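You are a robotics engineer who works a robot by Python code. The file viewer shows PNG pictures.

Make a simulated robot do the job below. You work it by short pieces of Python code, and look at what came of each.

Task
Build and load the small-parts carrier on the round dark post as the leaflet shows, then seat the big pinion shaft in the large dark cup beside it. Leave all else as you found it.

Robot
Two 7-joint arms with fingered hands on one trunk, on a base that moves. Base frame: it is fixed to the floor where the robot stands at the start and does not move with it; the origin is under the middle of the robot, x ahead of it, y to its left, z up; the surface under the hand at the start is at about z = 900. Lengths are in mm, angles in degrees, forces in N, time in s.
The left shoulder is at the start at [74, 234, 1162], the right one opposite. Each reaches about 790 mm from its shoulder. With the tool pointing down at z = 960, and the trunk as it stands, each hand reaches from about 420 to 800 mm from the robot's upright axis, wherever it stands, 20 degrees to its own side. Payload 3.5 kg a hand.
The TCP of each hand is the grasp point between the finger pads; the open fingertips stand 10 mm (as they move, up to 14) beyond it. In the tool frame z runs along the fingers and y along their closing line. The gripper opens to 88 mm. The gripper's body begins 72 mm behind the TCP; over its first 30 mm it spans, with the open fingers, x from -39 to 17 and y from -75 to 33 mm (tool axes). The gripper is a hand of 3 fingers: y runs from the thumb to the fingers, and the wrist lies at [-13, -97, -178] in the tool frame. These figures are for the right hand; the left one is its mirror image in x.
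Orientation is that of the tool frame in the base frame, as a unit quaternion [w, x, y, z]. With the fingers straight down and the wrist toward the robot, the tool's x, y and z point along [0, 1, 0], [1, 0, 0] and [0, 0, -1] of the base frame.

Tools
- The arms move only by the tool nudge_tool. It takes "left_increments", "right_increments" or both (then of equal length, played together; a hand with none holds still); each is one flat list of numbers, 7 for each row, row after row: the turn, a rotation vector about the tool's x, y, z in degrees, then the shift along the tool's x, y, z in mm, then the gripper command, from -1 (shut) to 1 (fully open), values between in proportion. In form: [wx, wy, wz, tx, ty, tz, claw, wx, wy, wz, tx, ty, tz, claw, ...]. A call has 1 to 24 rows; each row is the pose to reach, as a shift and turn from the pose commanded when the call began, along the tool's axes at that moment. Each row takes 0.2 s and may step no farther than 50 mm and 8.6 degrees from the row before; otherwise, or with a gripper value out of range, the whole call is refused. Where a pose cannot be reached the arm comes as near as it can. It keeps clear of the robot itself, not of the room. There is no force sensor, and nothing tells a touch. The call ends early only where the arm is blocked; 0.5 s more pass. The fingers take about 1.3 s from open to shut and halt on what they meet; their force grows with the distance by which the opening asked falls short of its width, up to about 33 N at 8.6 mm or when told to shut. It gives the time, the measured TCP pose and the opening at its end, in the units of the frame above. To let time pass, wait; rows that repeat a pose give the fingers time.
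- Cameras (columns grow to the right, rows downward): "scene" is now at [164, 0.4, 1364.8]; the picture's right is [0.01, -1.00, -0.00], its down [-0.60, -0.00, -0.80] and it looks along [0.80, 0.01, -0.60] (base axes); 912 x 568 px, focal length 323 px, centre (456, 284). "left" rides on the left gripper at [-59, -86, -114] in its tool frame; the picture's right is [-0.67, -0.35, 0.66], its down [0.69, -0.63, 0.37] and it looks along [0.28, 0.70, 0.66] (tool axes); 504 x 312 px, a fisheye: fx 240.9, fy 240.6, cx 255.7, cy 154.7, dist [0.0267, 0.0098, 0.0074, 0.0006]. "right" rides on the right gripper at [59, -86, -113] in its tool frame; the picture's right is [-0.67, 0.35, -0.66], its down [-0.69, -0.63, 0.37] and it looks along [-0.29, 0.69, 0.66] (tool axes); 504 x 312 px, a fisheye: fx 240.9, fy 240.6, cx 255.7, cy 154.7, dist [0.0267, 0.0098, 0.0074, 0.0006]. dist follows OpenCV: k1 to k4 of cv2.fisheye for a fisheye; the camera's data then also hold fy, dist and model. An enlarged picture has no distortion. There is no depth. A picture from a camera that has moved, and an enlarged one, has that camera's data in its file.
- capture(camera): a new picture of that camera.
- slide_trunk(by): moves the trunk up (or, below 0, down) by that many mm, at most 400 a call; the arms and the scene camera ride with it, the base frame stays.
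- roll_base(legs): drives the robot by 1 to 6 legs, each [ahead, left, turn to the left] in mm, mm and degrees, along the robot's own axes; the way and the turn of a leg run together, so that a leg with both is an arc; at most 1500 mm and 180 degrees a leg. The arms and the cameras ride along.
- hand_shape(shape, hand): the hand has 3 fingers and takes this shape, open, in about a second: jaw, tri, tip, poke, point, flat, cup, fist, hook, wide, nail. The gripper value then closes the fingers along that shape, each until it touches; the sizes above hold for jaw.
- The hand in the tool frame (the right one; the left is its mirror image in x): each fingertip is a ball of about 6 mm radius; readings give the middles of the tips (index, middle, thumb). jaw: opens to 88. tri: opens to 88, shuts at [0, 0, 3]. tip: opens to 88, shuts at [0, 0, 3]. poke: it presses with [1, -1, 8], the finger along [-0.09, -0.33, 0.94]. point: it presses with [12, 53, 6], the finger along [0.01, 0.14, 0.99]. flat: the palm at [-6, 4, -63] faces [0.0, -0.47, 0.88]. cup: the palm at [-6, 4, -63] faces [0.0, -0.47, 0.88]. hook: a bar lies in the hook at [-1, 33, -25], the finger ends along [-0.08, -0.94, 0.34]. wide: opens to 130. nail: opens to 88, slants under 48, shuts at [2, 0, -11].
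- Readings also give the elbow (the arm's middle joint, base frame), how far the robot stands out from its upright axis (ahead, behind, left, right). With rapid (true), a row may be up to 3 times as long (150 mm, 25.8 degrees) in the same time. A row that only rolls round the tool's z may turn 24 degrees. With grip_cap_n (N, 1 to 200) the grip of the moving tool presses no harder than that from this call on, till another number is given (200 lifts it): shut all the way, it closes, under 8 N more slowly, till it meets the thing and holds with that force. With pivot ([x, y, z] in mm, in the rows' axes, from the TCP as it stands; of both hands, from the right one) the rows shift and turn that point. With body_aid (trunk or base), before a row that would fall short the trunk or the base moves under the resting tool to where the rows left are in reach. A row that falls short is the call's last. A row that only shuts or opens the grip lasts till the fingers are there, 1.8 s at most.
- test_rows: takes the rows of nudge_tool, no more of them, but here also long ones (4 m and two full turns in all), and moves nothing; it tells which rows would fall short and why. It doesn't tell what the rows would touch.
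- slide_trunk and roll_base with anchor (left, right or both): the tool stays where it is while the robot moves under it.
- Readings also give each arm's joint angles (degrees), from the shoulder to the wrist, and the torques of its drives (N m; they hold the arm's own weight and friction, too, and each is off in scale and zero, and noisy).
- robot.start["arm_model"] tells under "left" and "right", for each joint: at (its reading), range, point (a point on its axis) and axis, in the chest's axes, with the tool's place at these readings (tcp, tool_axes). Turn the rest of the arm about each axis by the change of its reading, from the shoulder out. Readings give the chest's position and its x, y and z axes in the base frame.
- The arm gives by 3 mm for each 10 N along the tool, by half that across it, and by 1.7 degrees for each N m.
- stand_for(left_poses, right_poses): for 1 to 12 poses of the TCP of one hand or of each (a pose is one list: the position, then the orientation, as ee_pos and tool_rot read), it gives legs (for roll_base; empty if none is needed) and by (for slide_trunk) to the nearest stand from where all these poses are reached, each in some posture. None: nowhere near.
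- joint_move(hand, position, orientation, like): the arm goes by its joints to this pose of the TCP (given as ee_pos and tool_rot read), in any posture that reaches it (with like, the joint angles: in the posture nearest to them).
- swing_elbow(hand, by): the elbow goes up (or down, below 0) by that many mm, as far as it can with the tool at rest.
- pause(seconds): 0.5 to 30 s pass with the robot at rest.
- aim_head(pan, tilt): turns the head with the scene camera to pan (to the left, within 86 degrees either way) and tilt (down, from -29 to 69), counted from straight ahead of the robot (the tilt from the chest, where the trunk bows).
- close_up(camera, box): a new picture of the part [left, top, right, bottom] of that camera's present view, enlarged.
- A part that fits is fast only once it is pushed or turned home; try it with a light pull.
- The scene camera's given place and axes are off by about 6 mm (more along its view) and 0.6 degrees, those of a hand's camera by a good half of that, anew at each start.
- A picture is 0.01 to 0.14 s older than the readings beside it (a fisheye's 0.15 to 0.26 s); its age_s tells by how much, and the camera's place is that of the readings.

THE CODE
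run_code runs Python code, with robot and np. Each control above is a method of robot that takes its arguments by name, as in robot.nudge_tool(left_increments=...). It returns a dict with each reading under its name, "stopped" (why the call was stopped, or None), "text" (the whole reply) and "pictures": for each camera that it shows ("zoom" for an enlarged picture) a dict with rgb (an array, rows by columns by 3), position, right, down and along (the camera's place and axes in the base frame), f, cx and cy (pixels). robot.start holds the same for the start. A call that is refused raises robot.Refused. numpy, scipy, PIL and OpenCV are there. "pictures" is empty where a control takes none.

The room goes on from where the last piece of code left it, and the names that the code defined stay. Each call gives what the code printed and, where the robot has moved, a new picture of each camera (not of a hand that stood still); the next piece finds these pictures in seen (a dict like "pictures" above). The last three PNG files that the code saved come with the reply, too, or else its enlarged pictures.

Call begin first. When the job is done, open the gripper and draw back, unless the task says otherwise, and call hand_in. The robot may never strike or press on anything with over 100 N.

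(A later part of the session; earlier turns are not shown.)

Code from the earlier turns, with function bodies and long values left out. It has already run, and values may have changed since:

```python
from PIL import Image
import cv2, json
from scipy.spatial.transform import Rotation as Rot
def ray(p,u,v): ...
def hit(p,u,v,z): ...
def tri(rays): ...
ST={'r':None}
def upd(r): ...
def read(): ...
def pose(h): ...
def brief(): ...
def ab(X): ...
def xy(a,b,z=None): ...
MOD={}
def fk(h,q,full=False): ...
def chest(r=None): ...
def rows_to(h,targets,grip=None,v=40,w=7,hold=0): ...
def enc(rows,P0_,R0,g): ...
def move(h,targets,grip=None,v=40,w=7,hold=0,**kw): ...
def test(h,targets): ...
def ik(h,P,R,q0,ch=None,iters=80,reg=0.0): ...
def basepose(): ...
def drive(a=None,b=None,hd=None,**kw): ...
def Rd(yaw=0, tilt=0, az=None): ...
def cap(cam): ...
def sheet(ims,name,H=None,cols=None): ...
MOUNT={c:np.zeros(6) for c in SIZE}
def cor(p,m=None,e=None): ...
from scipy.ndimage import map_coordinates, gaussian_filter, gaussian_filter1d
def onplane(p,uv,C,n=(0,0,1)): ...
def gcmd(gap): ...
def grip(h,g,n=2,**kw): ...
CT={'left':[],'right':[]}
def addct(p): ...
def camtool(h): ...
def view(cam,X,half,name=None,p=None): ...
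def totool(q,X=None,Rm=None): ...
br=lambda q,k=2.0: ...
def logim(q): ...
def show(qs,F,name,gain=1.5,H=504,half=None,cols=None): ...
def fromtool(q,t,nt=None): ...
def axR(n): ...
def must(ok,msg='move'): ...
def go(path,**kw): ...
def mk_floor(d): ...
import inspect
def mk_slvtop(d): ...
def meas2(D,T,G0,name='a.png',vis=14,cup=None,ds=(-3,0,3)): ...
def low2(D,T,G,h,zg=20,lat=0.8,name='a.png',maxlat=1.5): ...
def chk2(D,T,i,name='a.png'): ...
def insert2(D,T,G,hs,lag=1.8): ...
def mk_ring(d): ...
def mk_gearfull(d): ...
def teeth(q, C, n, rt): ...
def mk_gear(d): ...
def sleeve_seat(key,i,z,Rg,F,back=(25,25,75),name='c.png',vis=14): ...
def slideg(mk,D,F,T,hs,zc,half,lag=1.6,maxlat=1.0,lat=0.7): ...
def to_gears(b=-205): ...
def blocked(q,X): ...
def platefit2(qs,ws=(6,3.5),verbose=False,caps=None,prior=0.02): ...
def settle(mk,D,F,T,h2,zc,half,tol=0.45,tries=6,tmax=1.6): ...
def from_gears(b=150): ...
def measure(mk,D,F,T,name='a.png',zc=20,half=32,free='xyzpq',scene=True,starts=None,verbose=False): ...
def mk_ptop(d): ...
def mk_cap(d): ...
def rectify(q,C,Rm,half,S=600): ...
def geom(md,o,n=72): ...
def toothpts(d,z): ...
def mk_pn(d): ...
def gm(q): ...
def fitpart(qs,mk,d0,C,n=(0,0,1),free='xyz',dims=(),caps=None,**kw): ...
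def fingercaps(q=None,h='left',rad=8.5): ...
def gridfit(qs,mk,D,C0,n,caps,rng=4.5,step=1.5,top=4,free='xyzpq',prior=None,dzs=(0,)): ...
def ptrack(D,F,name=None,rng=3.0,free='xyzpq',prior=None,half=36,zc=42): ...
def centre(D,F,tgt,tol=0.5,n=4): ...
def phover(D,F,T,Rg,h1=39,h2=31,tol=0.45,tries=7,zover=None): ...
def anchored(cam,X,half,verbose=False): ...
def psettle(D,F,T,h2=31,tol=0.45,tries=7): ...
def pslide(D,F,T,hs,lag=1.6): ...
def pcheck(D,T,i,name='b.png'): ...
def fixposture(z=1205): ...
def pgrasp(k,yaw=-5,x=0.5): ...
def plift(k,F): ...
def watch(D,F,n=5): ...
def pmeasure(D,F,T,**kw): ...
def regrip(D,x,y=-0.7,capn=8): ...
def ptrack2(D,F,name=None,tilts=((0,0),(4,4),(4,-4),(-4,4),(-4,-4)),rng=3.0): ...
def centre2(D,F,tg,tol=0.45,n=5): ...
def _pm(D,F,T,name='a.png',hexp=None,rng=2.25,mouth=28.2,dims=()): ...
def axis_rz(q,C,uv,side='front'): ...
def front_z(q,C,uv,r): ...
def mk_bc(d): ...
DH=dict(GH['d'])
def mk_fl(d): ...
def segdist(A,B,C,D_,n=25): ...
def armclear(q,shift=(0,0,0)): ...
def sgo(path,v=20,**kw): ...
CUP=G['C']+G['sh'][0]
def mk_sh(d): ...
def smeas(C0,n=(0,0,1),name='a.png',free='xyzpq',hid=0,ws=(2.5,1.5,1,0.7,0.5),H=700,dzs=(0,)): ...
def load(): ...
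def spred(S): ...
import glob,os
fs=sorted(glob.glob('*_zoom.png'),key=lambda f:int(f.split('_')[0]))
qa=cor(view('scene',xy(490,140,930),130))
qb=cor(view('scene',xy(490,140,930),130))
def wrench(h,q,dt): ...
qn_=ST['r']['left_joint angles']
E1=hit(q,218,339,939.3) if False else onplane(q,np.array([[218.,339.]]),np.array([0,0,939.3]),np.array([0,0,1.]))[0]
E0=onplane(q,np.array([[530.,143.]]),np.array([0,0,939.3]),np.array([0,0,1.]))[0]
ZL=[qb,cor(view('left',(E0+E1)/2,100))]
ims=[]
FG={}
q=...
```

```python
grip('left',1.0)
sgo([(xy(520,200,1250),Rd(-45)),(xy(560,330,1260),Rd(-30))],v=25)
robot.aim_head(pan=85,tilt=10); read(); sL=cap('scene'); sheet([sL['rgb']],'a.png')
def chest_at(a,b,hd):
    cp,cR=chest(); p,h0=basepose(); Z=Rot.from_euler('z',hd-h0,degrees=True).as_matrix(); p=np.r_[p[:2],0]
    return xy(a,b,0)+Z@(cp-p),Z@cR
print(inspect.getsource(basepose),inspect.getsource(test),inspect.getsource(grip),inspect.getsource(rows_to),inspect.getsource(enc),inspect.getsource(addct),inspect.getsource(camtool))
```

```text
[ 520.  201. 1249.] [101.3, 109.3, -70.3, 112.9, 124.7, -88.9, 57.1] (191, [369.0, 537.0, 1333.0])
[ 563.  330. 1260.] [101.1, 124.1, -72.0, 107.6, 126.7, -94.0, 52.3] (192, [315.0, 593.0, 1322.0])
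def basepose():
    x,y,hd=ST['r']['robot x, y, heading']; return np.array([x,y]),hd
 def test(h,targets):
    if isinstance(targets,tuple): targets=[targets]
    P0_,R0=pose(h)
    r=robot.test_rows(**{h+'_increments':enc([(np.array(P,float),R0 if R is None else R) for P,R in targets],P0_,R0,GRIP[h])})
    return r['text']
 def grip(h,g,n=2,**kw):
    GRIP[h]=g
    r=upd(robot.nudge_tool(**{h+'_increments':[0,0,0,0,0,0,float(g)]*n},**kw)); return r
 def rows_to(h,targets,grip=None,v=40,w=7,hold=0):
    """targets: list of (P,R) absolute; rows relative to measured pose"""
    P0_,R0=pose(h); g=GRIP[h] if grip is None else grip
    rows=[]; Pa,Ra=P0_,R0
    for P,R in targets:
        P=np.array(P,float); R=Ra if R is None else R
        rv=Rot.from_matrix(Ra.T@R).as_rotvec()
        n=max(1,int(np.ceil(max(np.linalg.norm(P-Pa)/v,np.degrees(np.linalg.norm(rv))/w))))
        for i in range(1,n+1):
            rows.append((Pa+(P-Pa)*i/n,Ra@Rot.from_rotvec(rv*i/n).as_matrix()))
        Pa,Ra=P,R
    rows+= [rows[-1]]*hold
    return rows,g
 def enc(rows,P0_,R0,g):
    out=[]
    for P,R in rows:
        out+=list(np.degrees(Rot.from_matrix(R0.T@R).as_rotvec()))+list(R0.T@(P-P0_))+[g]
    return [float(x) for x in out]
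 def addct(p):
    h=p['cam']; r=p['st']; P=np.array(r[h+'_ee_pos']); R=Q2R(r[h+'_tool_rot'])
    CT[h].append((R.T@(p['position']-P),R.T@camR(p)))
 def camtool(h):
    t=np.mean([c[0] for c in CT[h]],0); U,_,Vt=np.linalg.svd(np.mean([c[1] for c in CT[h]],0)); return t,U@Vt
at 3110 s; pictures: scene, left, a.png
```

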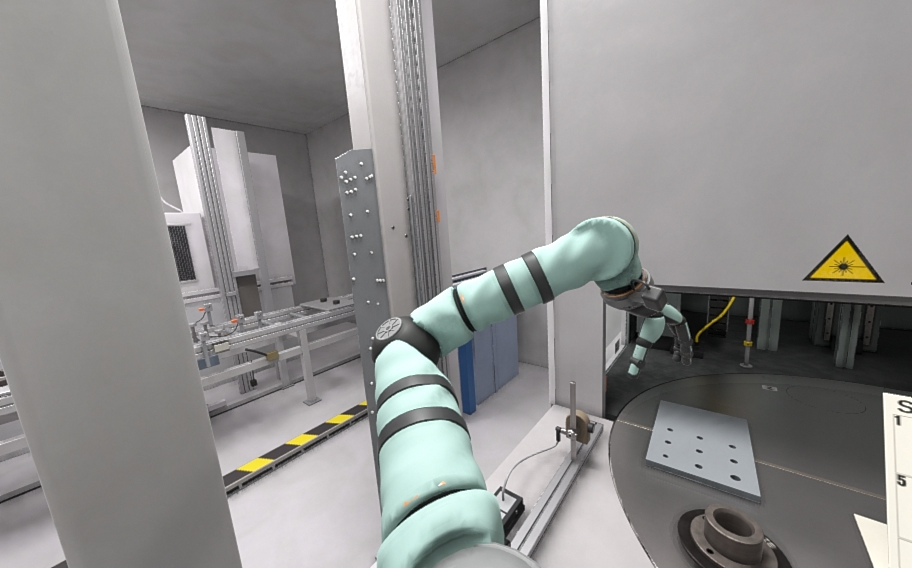

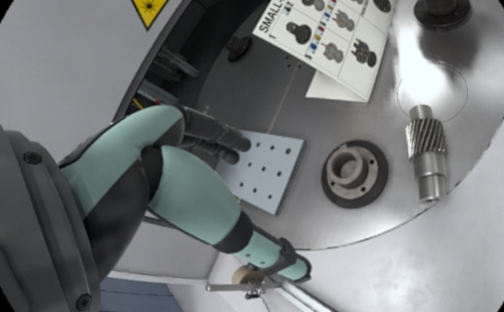

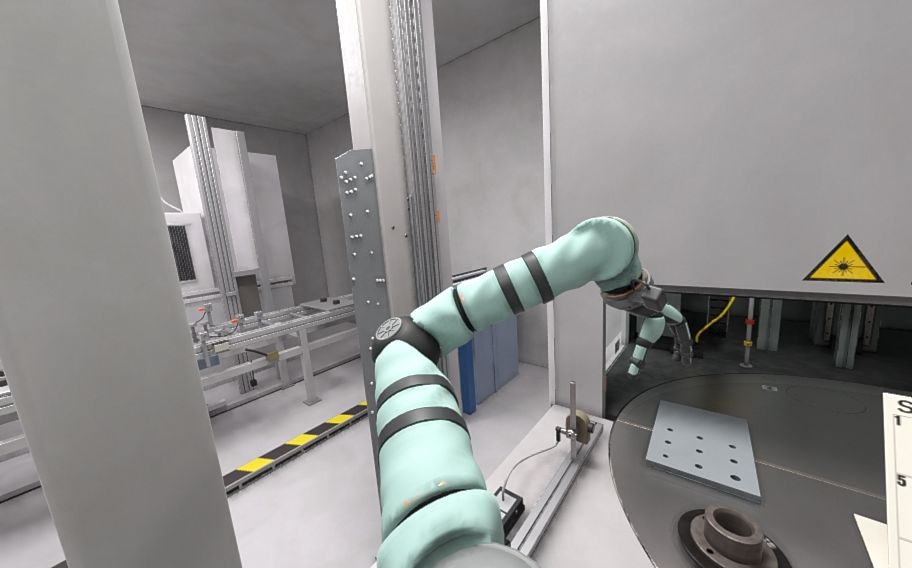

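```python
drive(-80,205,-46,anchor='left'); robot.aim_head(pan=75,tilt=10); read(); sL2=cap('scene'); print(ab(ST['r']['left_elbow']))
def edge_col(p,row,c0,c1):
    g=gaussian_filter(p['rgb'].astype(float).mean(2),(4,1))[row]; d=np.abs(np.gradient(g)); return c0+int(np.argmax(d[c0:c1]))
print(edge_col(sL,500,200,260),[edge_col(sL2,500,c,c+60) for c in range(180,340,40)])
LY=fitpart(ZL,mk_sh,DH,E0,(E1-E0)/np.linalg.norm(E1-E0),free='xyz',ws=(2.5,1.5,1,0.7)) if False else None
def Rright(az,el):
    """right hand with tool x along the shaft axis (azimuth az in a,b; elevation el)"""
    a,e=np.radians(az),np.radians(el); h=xy(np.cos(a),np.sin(a),0); x=h*np.cos(e)+np.array([0,0,np.sin(e)]); z=h*np.sin(e)-np.array([0,0,np.cos(e)]); return np.c_[x,np.cross(z,x),z]
GT=np.array([-118,2.5,-19.])   # the shaft's lower end in the tool frame
def zpiv(el):
    e=np.radians(el); return 903+max(36.3*np.cos(e)-37.5*np.sin(e),22*np.cos(e))
ch=chest_at(-45,200,-15); q=np.array(ST['r']['right_joint angles'])
for az,el,X in [(110,0,E0+[0,0,150]),(110,0,E0),(110,20,None),(105,45,None),(90,70,None),(70,90,None),(70,90,np.r_[E0[:2],975]),(70,90,np.r_[CUP[:2],975]),(70,90,np.r_[CUP[:2],924])]:
    X=np.r_[E0[:2],zpiv(el)] if X is None else X; R=Rright(az,el); P=X-R@GT; q,e=ik('right',P,R,q,ch); pts=fk('right',q,True)[2]
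    print(az,el,q.round(),round(e,1),'elbow',ab(ch[0]+ch[1]@pts[3]).round(),'wrist',ab(P+R@[-13,-97,-178]).round(),'cam',ab(P+R@[59,-86,-113]).round())
```

```text
drive [] now a,b [-82.37 205.79] -45.5 t 3116.2
[ 286.65  576.54 1340.5 ]
228 [187, 258, 287, 359]
110 0 [  87.   37.  -67.   88. -143.   83. -152.] 0.1 elbow [ 301. -107. 1228.] wrist [ 434.  147. 1248.] cam [ 420.  218. 1183.]
110 0 [  73.   30.  -72.   82. -154.   69. -144.] 0.0 elbow [ 290.  -98. 1139.] wrist [ 434.  147. 1098.] cam [ 420.  218. 1033.]
110 20 [  66.   35.  -61.   83. -136.   58. -149.] 0.0 elbow [ 274. -133. 1120.] wrist [ 455.   90. 1110.] cam [ 434.  178. 1073.]
105 45 [  58.   37.  -47.   79. -112.   49. -157.] 0.0 elbow [ 251. -157. 1093.] wrist [ 477.   19. 1105.] cam [ 463.  116. 1110.]
90 70 [  45.   35.  -32.   80. -102.   35. -150.] 0.0 elbow [ 211. -166. 1041.] wrist [ 464.  -32. 1064.] cam [ 475.   54. 1109.]
70 90 [  30.   26.  -20.   87. -118.   15. -126.] 0.1 elbow [ 152. -144.  976.] wrist [ 415.  -33. 1008.] cam [ 448.   24. 1080.]
70 90 [  32.   22.  -11.   95. -138.   32. -116.] 0.0 elbow [ 165. -129.  978.] wrist [ 415.  -33. 1080.] cam [ 448.   24. 1152.]
70 90 [  62.    8.  -25.   48. -120.    8. -121.] 0.1 elbow [ 269.  -14. 1073.] wrist [ 526.  113. 1080.] cam [ 558.  171. 1152.]
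70 90 [  70.   14.  -61.   38. -102.  -15.  -95.] 0.1 elbow [ 284.  -23. 1103.] wrist [ 526.  113. 1029.] cam [ 558.  171. 1101.]
at 3119 s; pictures: scene, right
```

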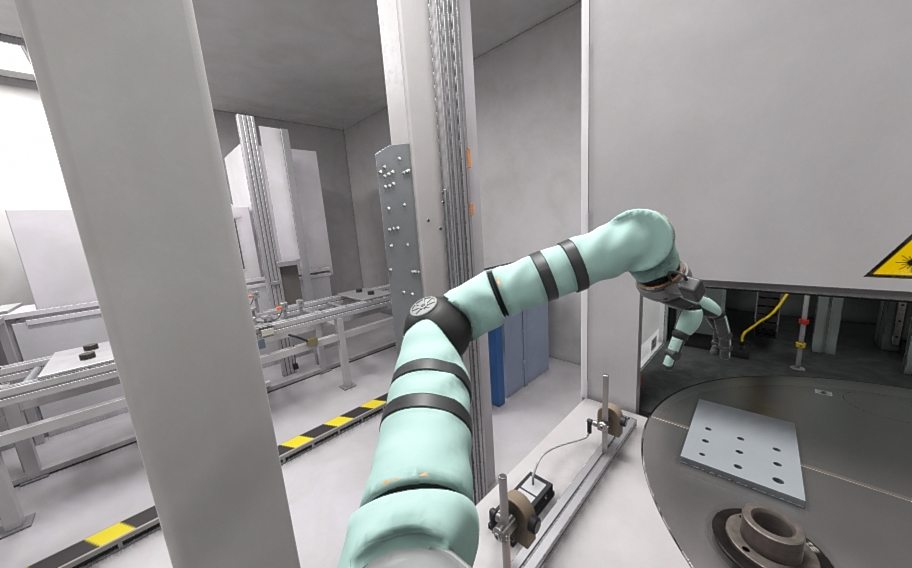

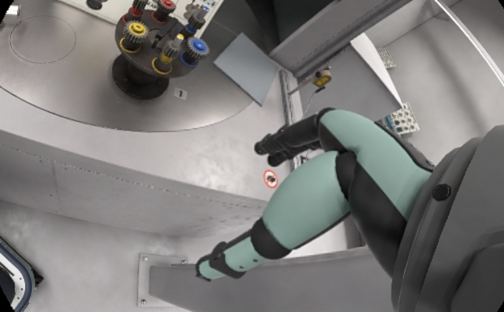

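```python
def tri2(rs):
    A_=np.zeros((2,2)); b_=np.zeros(2)
    for o,d in rs:
        d=d[:2]/np.linalg.norm(d[:2]); M=np.eye(2)-np.outer(d,d); A_+=M; b_+=M@o[:2]
    return np.r_[np.linalg.solve(A_,b_),0]
print('pillar edge',ab(tri2([ray(sL,228,500),ray(sL2,287,500)])),ab(sL['position']),ab(sL2['position']))
print('far column',ab(tri([ray(sL,394,228),ray(sL2,428,220)])[0]))
print('post',ab(tri([ray(sL2,504,476),ray(sL2,504,476)])[0]) if False else ab(onplane(sL2,np.array([[504.,476]]),np.array([0,0,1117.]),np.array([0,0,1.]))[0]))
```

```text
pillar edge [ 179.88 1073.62    0.  ] [  47.08  267.09 1478.6 ] [  19.47  258.45 1477.1 ]
far column [1125.08 1543.79 1489.95]
post [ 333.26  508.23 1117.  ]
at 3119 s; pictures: none, as the robot has not moved
```

```python
drive(-25,215,-15,anchor='left'); robot.aim_head(pan=-3,tilt=42); read(); brief(); print(armclear(ST['r']['left_joint angles']),ab(pose('right')[0]),ab(ST['r']['right_elbow']))
import functools
def fitaxis(qs,mk,D,C0,n0,free='xyzpq',**kw):
    """fit with any axis direction: turn the world so that n0 is up"""
    n0=np.array(n0,float)/np.linalg.norm(n0); Rw=axR(n0).T; C0=np.array(C0,float); zs=[]
    for q in qs:
        logim(q); z=dict(q); z['position']=Rw@(q['position']-C0)
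        for kk in ('right','down','along'): z[kk]=Rw@np.array(q[kk])
        zs.append(z)
    if kw.get('caps') is not None: kw['caps']=[(Rw@(a-C0),Rw@(b-C0),r) for a,b,r in kw['caps']]
    G=fitpart(zs,mk,D,np.zeros(3),(0,0,1),free=free,**kw); G['C']=C0+Rw.T@G['C']; G['n']=Rw.T@G['n']; G['sh']=G['sh']@Rw; return G
def azel(n): v=ab(n); return round(float(np.degrees(np.arctan2(v[1],v[0]))),2),round(float(np.degrees(np.arcsin(v[2]))),2)
M_=(E0+E1)/2; ZL=[cor(view('scene',M_,100)),cor(view('left',M_,100)),qb]
G=fitaxis(ZL,mk_sh,DH,E0,E1-E0,shift=True,ws=(3,2,1.2,0.8,0.6)); print(ab(G['C']),azel(G['n']),G['inl'],G['sh'].round(1).tolist()); show(ZL[:2],G,'a.png',H=800); LY=G
```

```text
drive [] now a,b [-23.83 216.82] -14.5 t 3127.6
left [ 627.5  177.7 1261.4] [-0.004, 0.921, 0.391, 0.003] gap 85.2 q [108.7, 53.8, -71.4, 75.3, 120.9, -85.5, 43.7] elb [414.2, 485.8, 1349.1]
right [ 416.  -196.6 1252. ] [-0.004, 0.79, 0.613, -0.001] gap 80.9 q [91.5, 88.4, -53.2, 108.7, -122.9, 101.8, -167.2] elb [82.8, -308.0, 1323.9]
base [33.1, 215.6, -14.5] chest [28.7, 214.5, 1213.9] [0.9653, -0.2496, -0.0772] trunk [-289.0, 166.0] out [650.0, 253.0, 421.0, 562.0] t 3130.7
(240, [277.0, 574.0, 1351.0]) [ 452.71  -82.23 1252.  ] [ 159.69 -276.07 1323.9 ]
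[564.8   82.63 939.09] (111.81, -0.07) [(376, 490), (320, 482), (315, 488)] [[-0.1, 0.1, 0.1], [1.5, 0.1, -0.0], [-0.4, -0.0, 0.0]]
at 3133 s; pictures: scene, right, left, a.png
```

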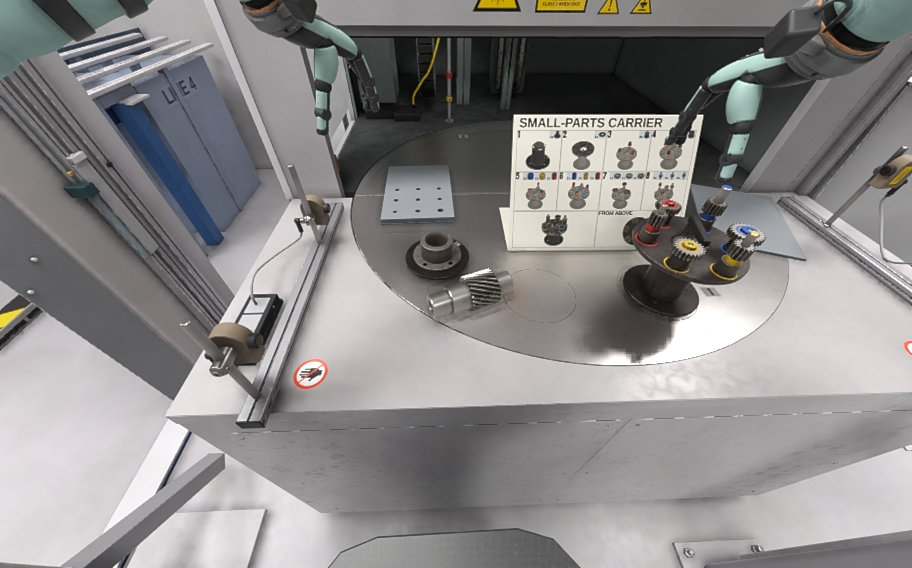

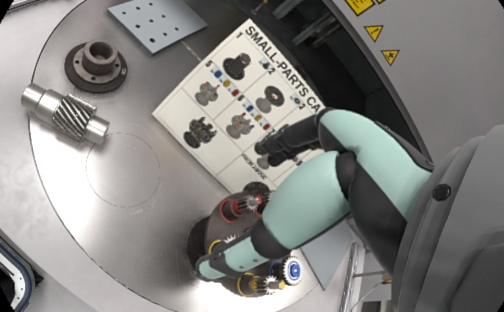

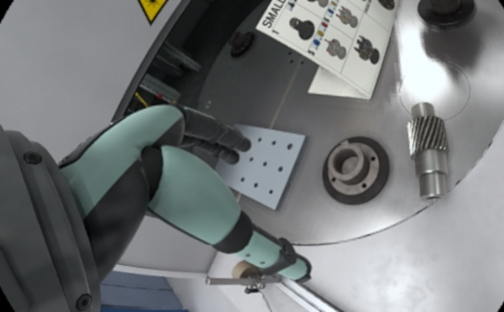

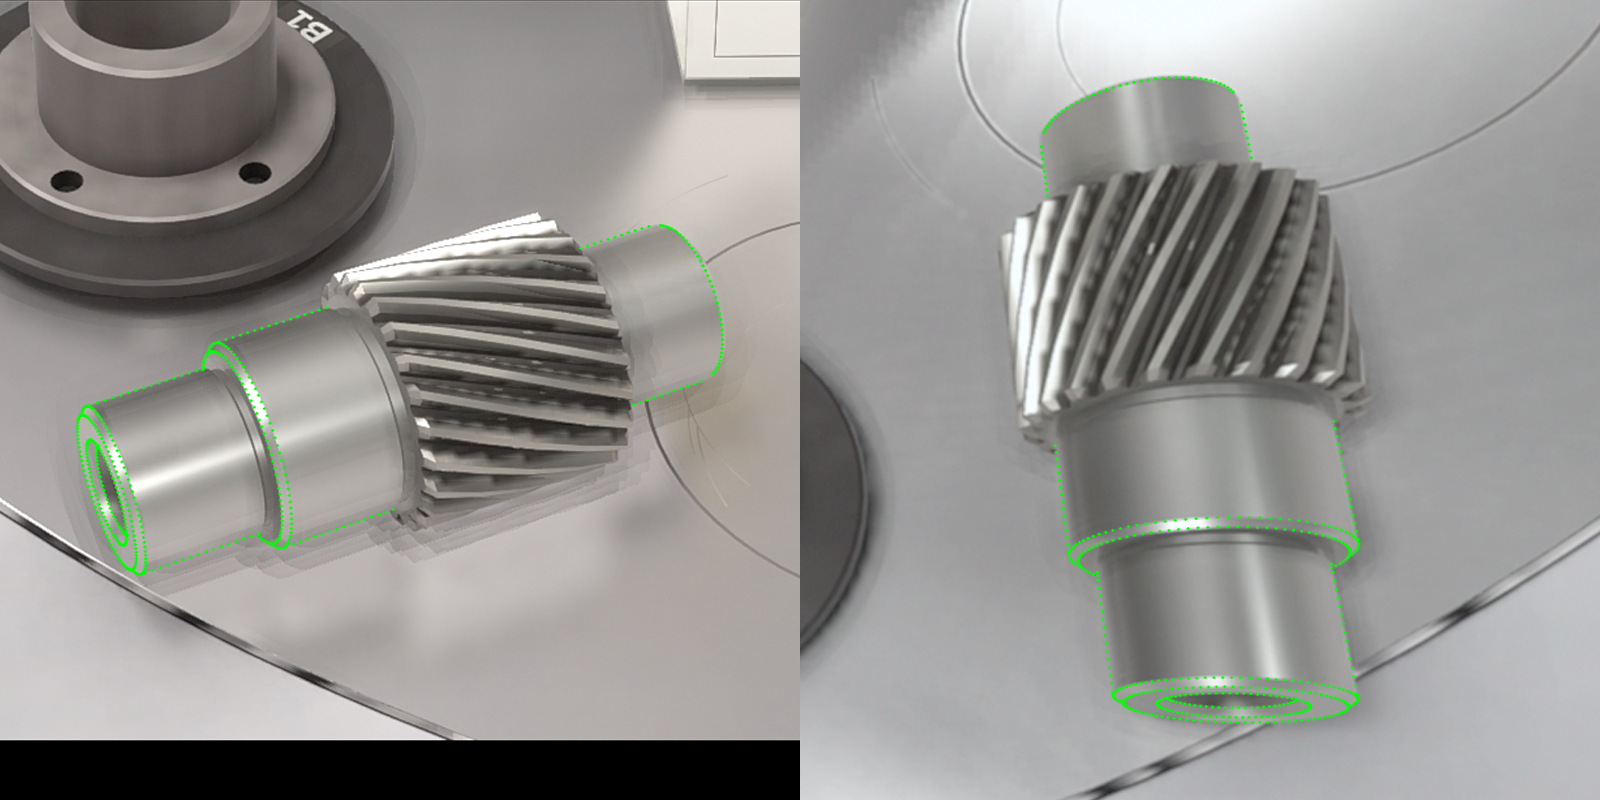

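```python
def rgo(path,v=20,w=5,quiet=False,**kw):
    if isinstance(path,tuple): path=[path]
    for tg in path:
        t=test('right',[tg]).split('\n')[0]; must(t.startswith('every'),t)
        must(move('right',[tg],v=v,w=w,**kw),'move'); e=ab(ST['r']['right_elbow'])
        if not quiet: print(ab(pose('right')[0]).round(),ST['r']['right_joint angles'],'elbow',e.round())
        must(e[2]>985 or e[0]<235,'elbow low')
GT=np.array([-119.5,2.5,-19.]); L0=LY['C'].copy(); AZ0=111.8
def hold_at(X,az,el,gt=None):
    R=Rright(az,el); return X-R@(GT if gt is None else gt),R
PLAN=[(AZ0,0),(AZ0,20),(108,35),(102,50),(92,65),(80,80),(70,90)]
up=np.array([0,0,110.])
print(test('right',[(xy(480,60,1220),Rd(10))]+[hold_at(np.r_[L0[:2],zpiv(el)]+up,az,el) for az,el in PLAN]+[hold_at(np.r_[CUP[:2],1000],70,90),hold_at(np.r_[CUP[:2],920],70,90)]).split('\n')[0])
rgo([(xy(480,60,1220),Rd(10))],grip=1.0)
rgo([hold_at(np.r_[L0[:2],zpiv(el)]+up,az,el) for az,el in PLAN]); rgo([hold_at(np.r_[CUP[:2],985],70,90)],hold=1); read()
```

```text
every row is in reach
[ 480.   62. 1220.] [96.5, 66.6, -58.6, 107.4, -131.2, 101.3, -157.1] elbow [ 250. -209. 1316.]
[ 519.  194. 1032.] [85.9, 42.5, -73.1, 97.6, -143.6, 77.6, -143.6] elbow [ 317. -117. 1224.]
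[ 518.  191. 1057.] [76.7, 47.4, -60.7, 96.6, -127.1, 66.4, -146.2] elbow [ 299. -155. 1193.]
[ 529.  185. 1084.] [71.3, 48.7, -52.4, 94.1, -117.3, 61.2, -145.2] elbow [ 291. -171. 1178.]
[ 543.  173. 1105.] [63.5, 49.2, -43.6, 93.2, -110.3, 53.5, -141.3] elbow [ 272. -186. 1146.]
[ 561.  147. 1123.] [53.9, 48.2, -34.2, 95.0, -111.8, 44.4, -129.0] elbow [ 251. -196. 1109.]
[ 570.  123. 1132.] [42.6, 44.1, -25.1, 100.5, -127.2, 34.4, -107.4] elbow [ 221. -194. 1061.]
[ 568.  101. 1130.] [32.5, 33.8, -15.4, 105.1, -147.1, 32.5, -95.0] elbow [ 189. -167. 1001.]
[ 677.  249. 1107.] [55.5, 11.8, -23.3, 64.3, -150.3, 17.0, -96.3] elbow [ 275.  -27. 1046.]
at 3158 s; pictures: scene, right
```

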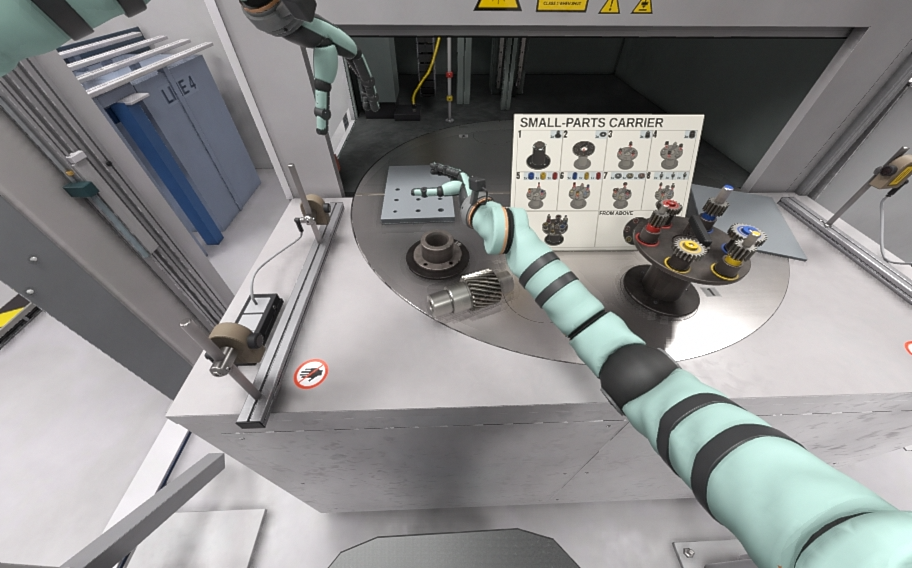

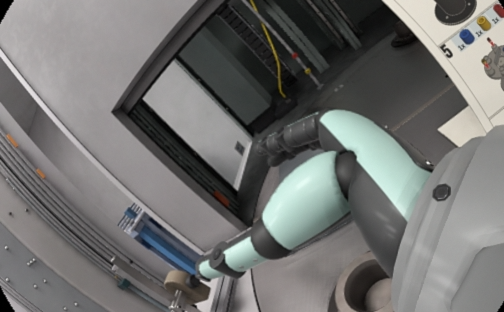

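```python
rgo([hold_at(np.r_[L0[:2],zpiv(el)]+up,az,el) for az,el in PLAN[::-1]],quiet=True,v=30,w=7)
rgo(hold_at(L0+[0,0,62],AZ0,0),hold=1); read(); brief()
for azf in (70,78,62):
    PL=[(AZ0,0),(AZ0,20),(108,35),(102,50),(92,65),((92+azf)/2,80),(azf,90)]
    print(azf,test('right',[hold_at(np.r_[L0[:2],zpiv(el)],az,el) for az,el in PL]+[hold_at(np.r_[L0[:2],975],azf,90),hold_at(np.r_[CUP[:2],975],azf,90),hold_at(np.r_[CUP[:2],915],azf,90)]).split('\n')[0])
def rcaps(rad=8.5):
    r=ST['r']; P,R=pose('right'); W=lambda v:P+R@np.array(v,float); caps=[]
    for k_,t in enumerate(np.array(r['right_fingertips'])):
        mid=np.array([t[0],t[1]+np.sign(t[1])*8,-24.]); kn=np.array([5,-28,-60.]) if k_==2 else np.array([t[0]*1.4,30,-62.])
        caps+=[(W(t),W(mid),rad),(W(mid),W(kn),rad+(6 if k_==2 else 1))]
    caps+=[(W((0,22,-68)),W((-8,-50,-108)),24),(W((-8,-50,-110)),W((-13,-97,-178)),48),(W((59,-86,-113)),W((10,-70,-130)),22),(W((-13,-97,-178)),np.array(r['right_elbow']),50)]
    return caps
def lmeas(C0,n0,name='a.png',cams=('scene','left'),ws=(3,2,1.2,0.8,0.6),hid=0,free='xyzpq',shift=False,H=750):
    M_=C0+n0*86; qs=[cor(view(c,M_,105)) for c in cams]; G=fitaxis(qs,mk_sh,dict(DH,hid=hid),C0,n0,free=free,shift=shift,ws=ws,caps=rcaps()); G['qs']=qs
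    P,R=pose('right'); G['t']=R.T@(G['C']-P); G['nt']=R.T@G['n']; G['tg']=G['t']-G['nt']*G['t'][0]/G['nt'][0]; G['zs']=-G['t'][0]/G['nt'][0]
    print('shaft',ab(G['C']).round(1),azel(G['n']),'| grip at %.1f'%G['zs'],G['tg'][1:].round(1),'lean',np.degrees(G['nt'][1:]).round(1),G['inl'],'gap',ST['r']['right_finger_gap'])
    if name: show(qs,G,name,H=H)
    return G
G=lmeas(L0,LY['n'])
```

```text
[518. 190. 982.] [82.0, 40.9, -76.9, 96.5, -147.5, 72.9, -139.2] elbow [ 316. -119. 1199.]
left [ 627.9  178.6 1260.9] [-0.004, 0.921, 0.391, 0.003] gap 85.2 q [108.8, 53.9, -71.4, 75.5, 120.9, -85.6, 43.8] elb [412.1, 483.8, 1352.4]
right [549.6  50.1 983.4] [0.001, 0.665, 0.746, -0.002] gap 80.9 q [82.1, 40.9, -76.9, 96.4, -147.4, 72.9, -139.2] elb [274.5, -196.9, 1198.8]
base [33.1, 215.6, -14.5] chest [28.0, 216.3, 1212.6] [0.9652, -0.2496, -0.0779] trunk [-289.0, 166.0] out [650.0, 253.0, 422.0, 398.0] t 3175.9
70 every row is in reach
78 every row is in reach
62 every row is in reach
shaft [565.2  82.7 938.2] (111.8, 0.01) | grip at 117.6 [ 3.9 45.2] lean [-0.2 -0.2] [(308, 390), (117, 461)] gap 80.9
at 3179 s; pictures: scene, right, a.png
```

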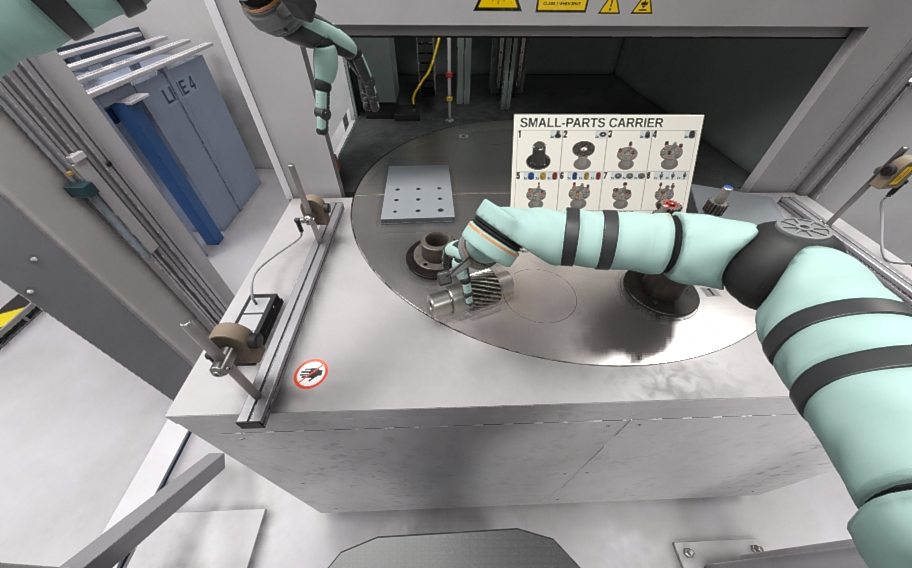

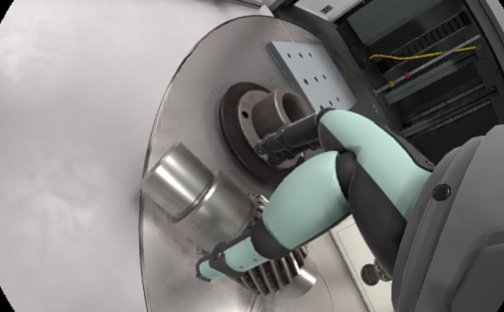

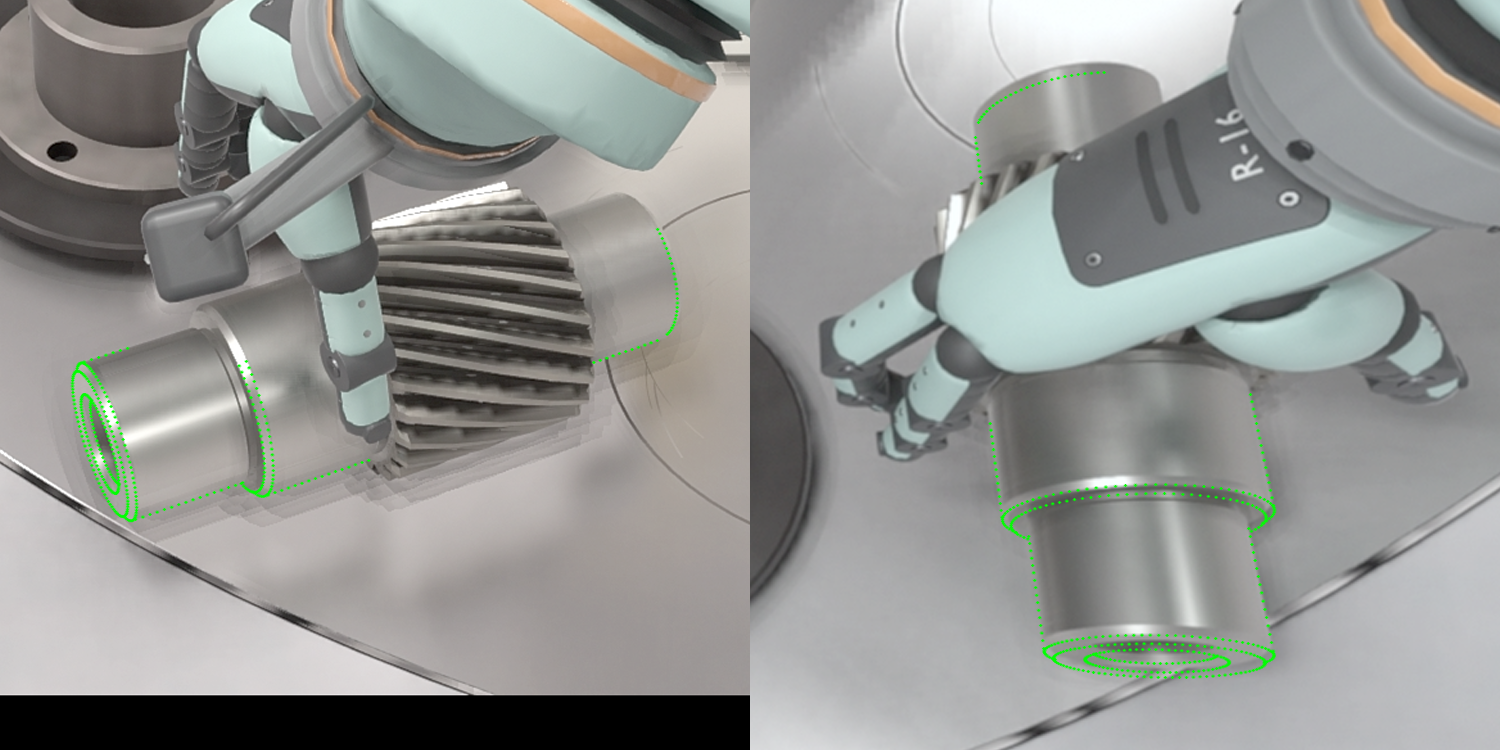

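```python
lmeas.__defaults__=('a.png',('scene','left'),(3,2,1.2,0.8,0.6),0,'xyzpq',True,750)
rgo(hold_at(L0+[0,0,25],AZ0,0),v=8,hold=1); read(); G=lmeas(L0,LY['n'],name='b.png')
rgo(hold_at(L0+[0,0,0],AZ0,0),v=4,hold=1); read(); G=lmeas(L0,LY['n'])
print(ST['r']['right_fingertips'],ST['r']['right_joint torques'])
```

```text
[519. 194. 945.] [78.5, 38.6, -78.4, 93.9, -150.5, 69.2, -136.9] elbow [ 313. -115. 1177.]
shaft [565.6  83.  937.3] (111.76, 0.43) | grip at 121.3 [1.5 7.5] lean [-0.3 -0.3] [(194, 234), (132, 452)] gap 80.9
[519. 192. 918.] [75.9, 37.7, -79.4, 92.5, -152.4, 66.5, -135.9] elbow [ 311. -114. 1163.]
shaft [565.8  82.8 937.3] (112.55, 0.17) | grip at 118.7 [  2.2 -19.1] lean [-0.5 -0. ] [(176, 204), (91, 444)] gap 81.1
[[4.8, 50.2, 1.6], [-10.4, 50.2, 2.3], [0.1, -50.3, 1.7]] [15.79, 4.9, 2.44, 1.48, 0.11, 0.21, 0.02]
at 3193 s; pictures: scene, right, b.png, a.png
```

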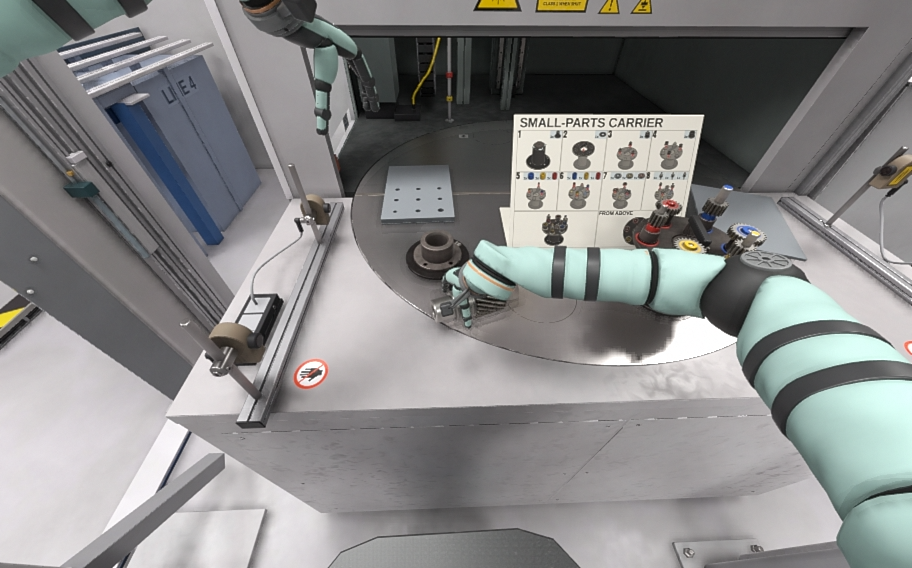

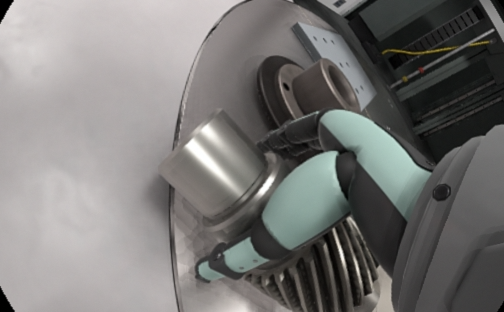

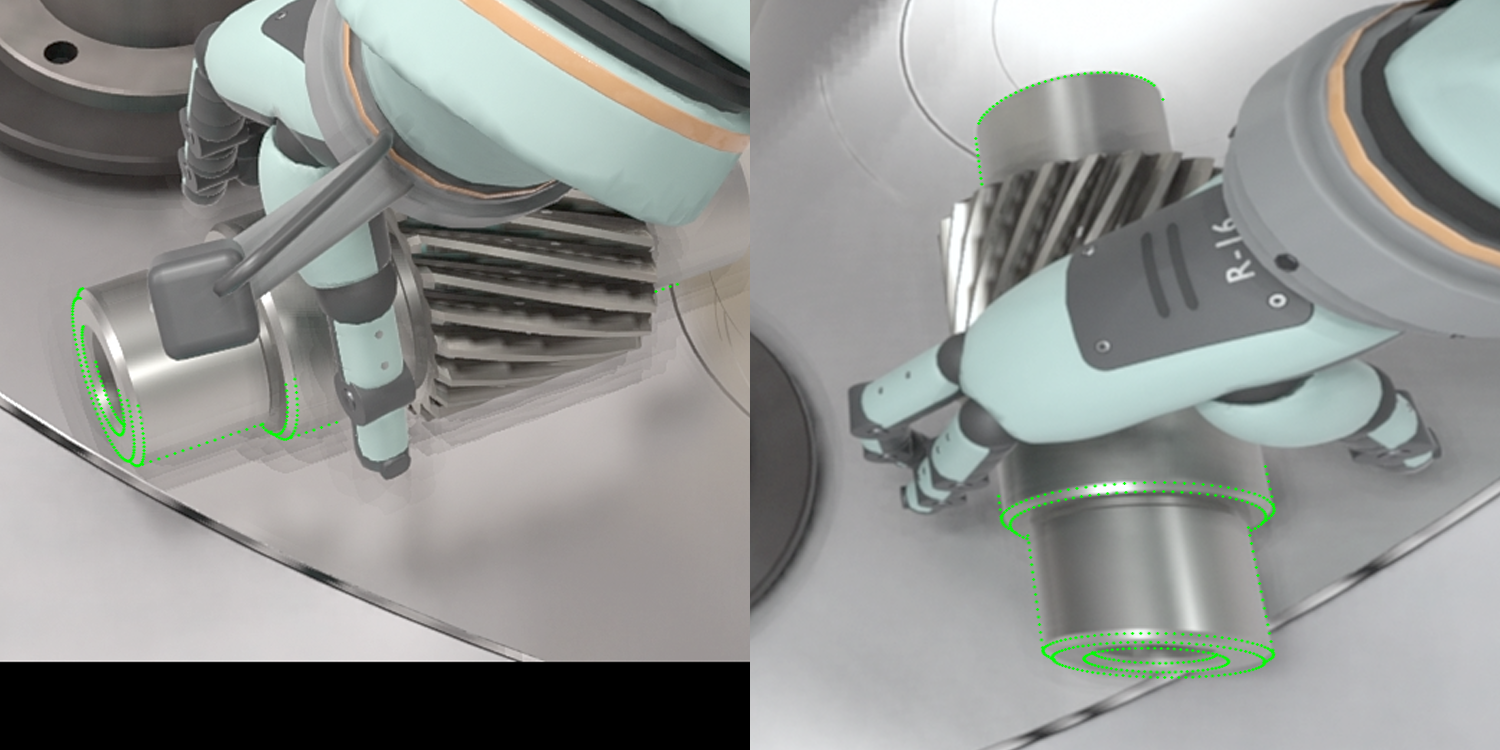

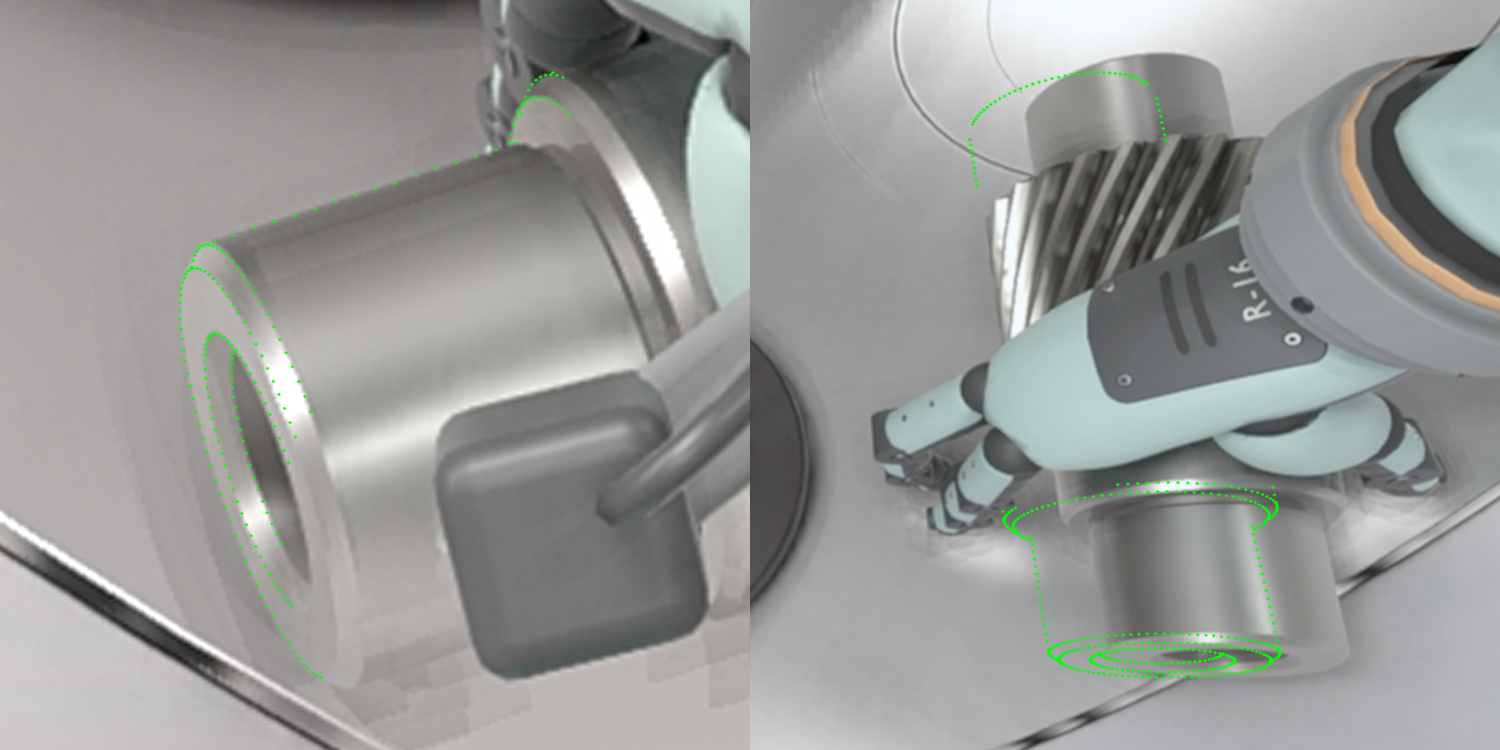

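```python
CT.setdefault('right',[])
def rview(half=60):
    P,R=pose('right'); return cor(view('right',P+R@np.array([15,2,-19.]),half))
def rfit(t,nt,name='a.png',starts=((0,0,0),),ws=(2.5,1.5,1,0.7,0.5),free='xyzpq',prior=None):
    """shaft in the right tool frame, from that hand's camera. t: lower end, nt: axis"""
    q=rview(); caps=rcaps()[:6]; out=[]; d=dict(DH,hid=99); dz=150.
    def mk(d_):
        m=mk_sh(d_); return dict(solid=[(a,b,z0-dz,z1-dz) for a,b,z0,z1 in m['solid']],circ=[(r,z-dz) for r,z in m['circ']],sil=[(r,z0-dz,z1-dz) for r,z0,z1 in m['sil']])
    for s in starts:
        X,n=fromtool(q,np.array(t)+np.array(nt)*dz+s,np.array(nt))
        try: out.append(fitaxis([q],mk,d,X,n,free=free,ws=ws,caps=caps,prior=prior))
        except Exception as e: print(e)
    G=max(out,key=lambda G:G['inl'][0][0]); X,Rw=totool(q,G['C']); G['nt']=Rw@G['n']; G['t']=X-G['nt']*dz
    G['zs']=-G['t'][0]/G['nt'][0]; G['tg']=G['t']+G['nt']*G['zs']; P,R=pose('right'); G['Cw']=P+R@G['t']; G['nw']=R@G['nt']
    print('in hand: grip at %.1f'%G['zs'],G['tg'][1:].round(1),'lean',np.degrees(G['nt'][1:]).round(1),G['inl'],'| world',ab(G['Cw']).round(1),azel(G['nw']),'gap',ST['r']['right_finger_gap'])
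    if name: show([q],G,name,H=600)
    return G
P,R=pose('right'); t_true=R.T@(L0-P); print(t_true)
H0=rfit(t_true,R.T@LY['n'],starts=[(0,0,0),(3,0,0),(-3,0,0),(0,3,0),(0,-3,0),(0,0,3),(0,0,-3)]); print(H0['t'],H0['t']+H0['nt']*150-(t_true+R.T@LY['n']*150))
```

```text
[-118.47    2.2   -20.93]
in hand: grip at 118.8 [ -2.4 -21. ] lean [ 3.9 -0.3] [(168, 368)] | world [553.   77.8 938.4] (108.11, 0.51) gap 81.1
[-118.56  -10.53  -20.27] [-0.44 -3.05 -0.84]
at 3195 s; pictures: a.png
```

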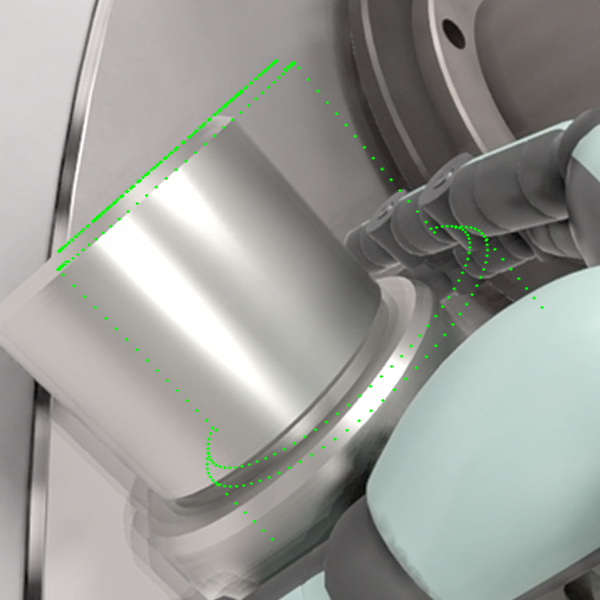

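```python
H0=rfit(t_true+[0,-11,0],R.T@LY['n'],starts=[(0,0,0),(0,3,0),(0,-3,0),(0,-5,0),(0,-2,3),(0,-2,-3)])
G=lmeas(L0+R@[0,-11,0],LY['n'],name='b.png')
ql=cor(view('left',P+[0,0,30],60)); sheet([br(ql,1.3),br(cor(view('right',P+R@[-15,5,-35],60)),1.3)],'c.png'); print(ST['r']['right_joint torques'])
```

```text
in hand: grip at 118.3 [-10.8 -21.4] lean [ 4.2 -0.5] [(193, 365)] | world [544.5  74.9 938.6] (107.83, 0.61) gap 81.1
shaft [554.   78.4 938.3] (111.91, -0.39) | grip at 118.3 [ -9.1 -19. ] lean [0.1 0.5] [(62, 131), (97, 430)] gap 81.1
[15.79, 4.9, 2.44, 1.48, 0.11, 0.21, 0.02]
at 3205 s; pictures: a.png, b.png, c.png
```

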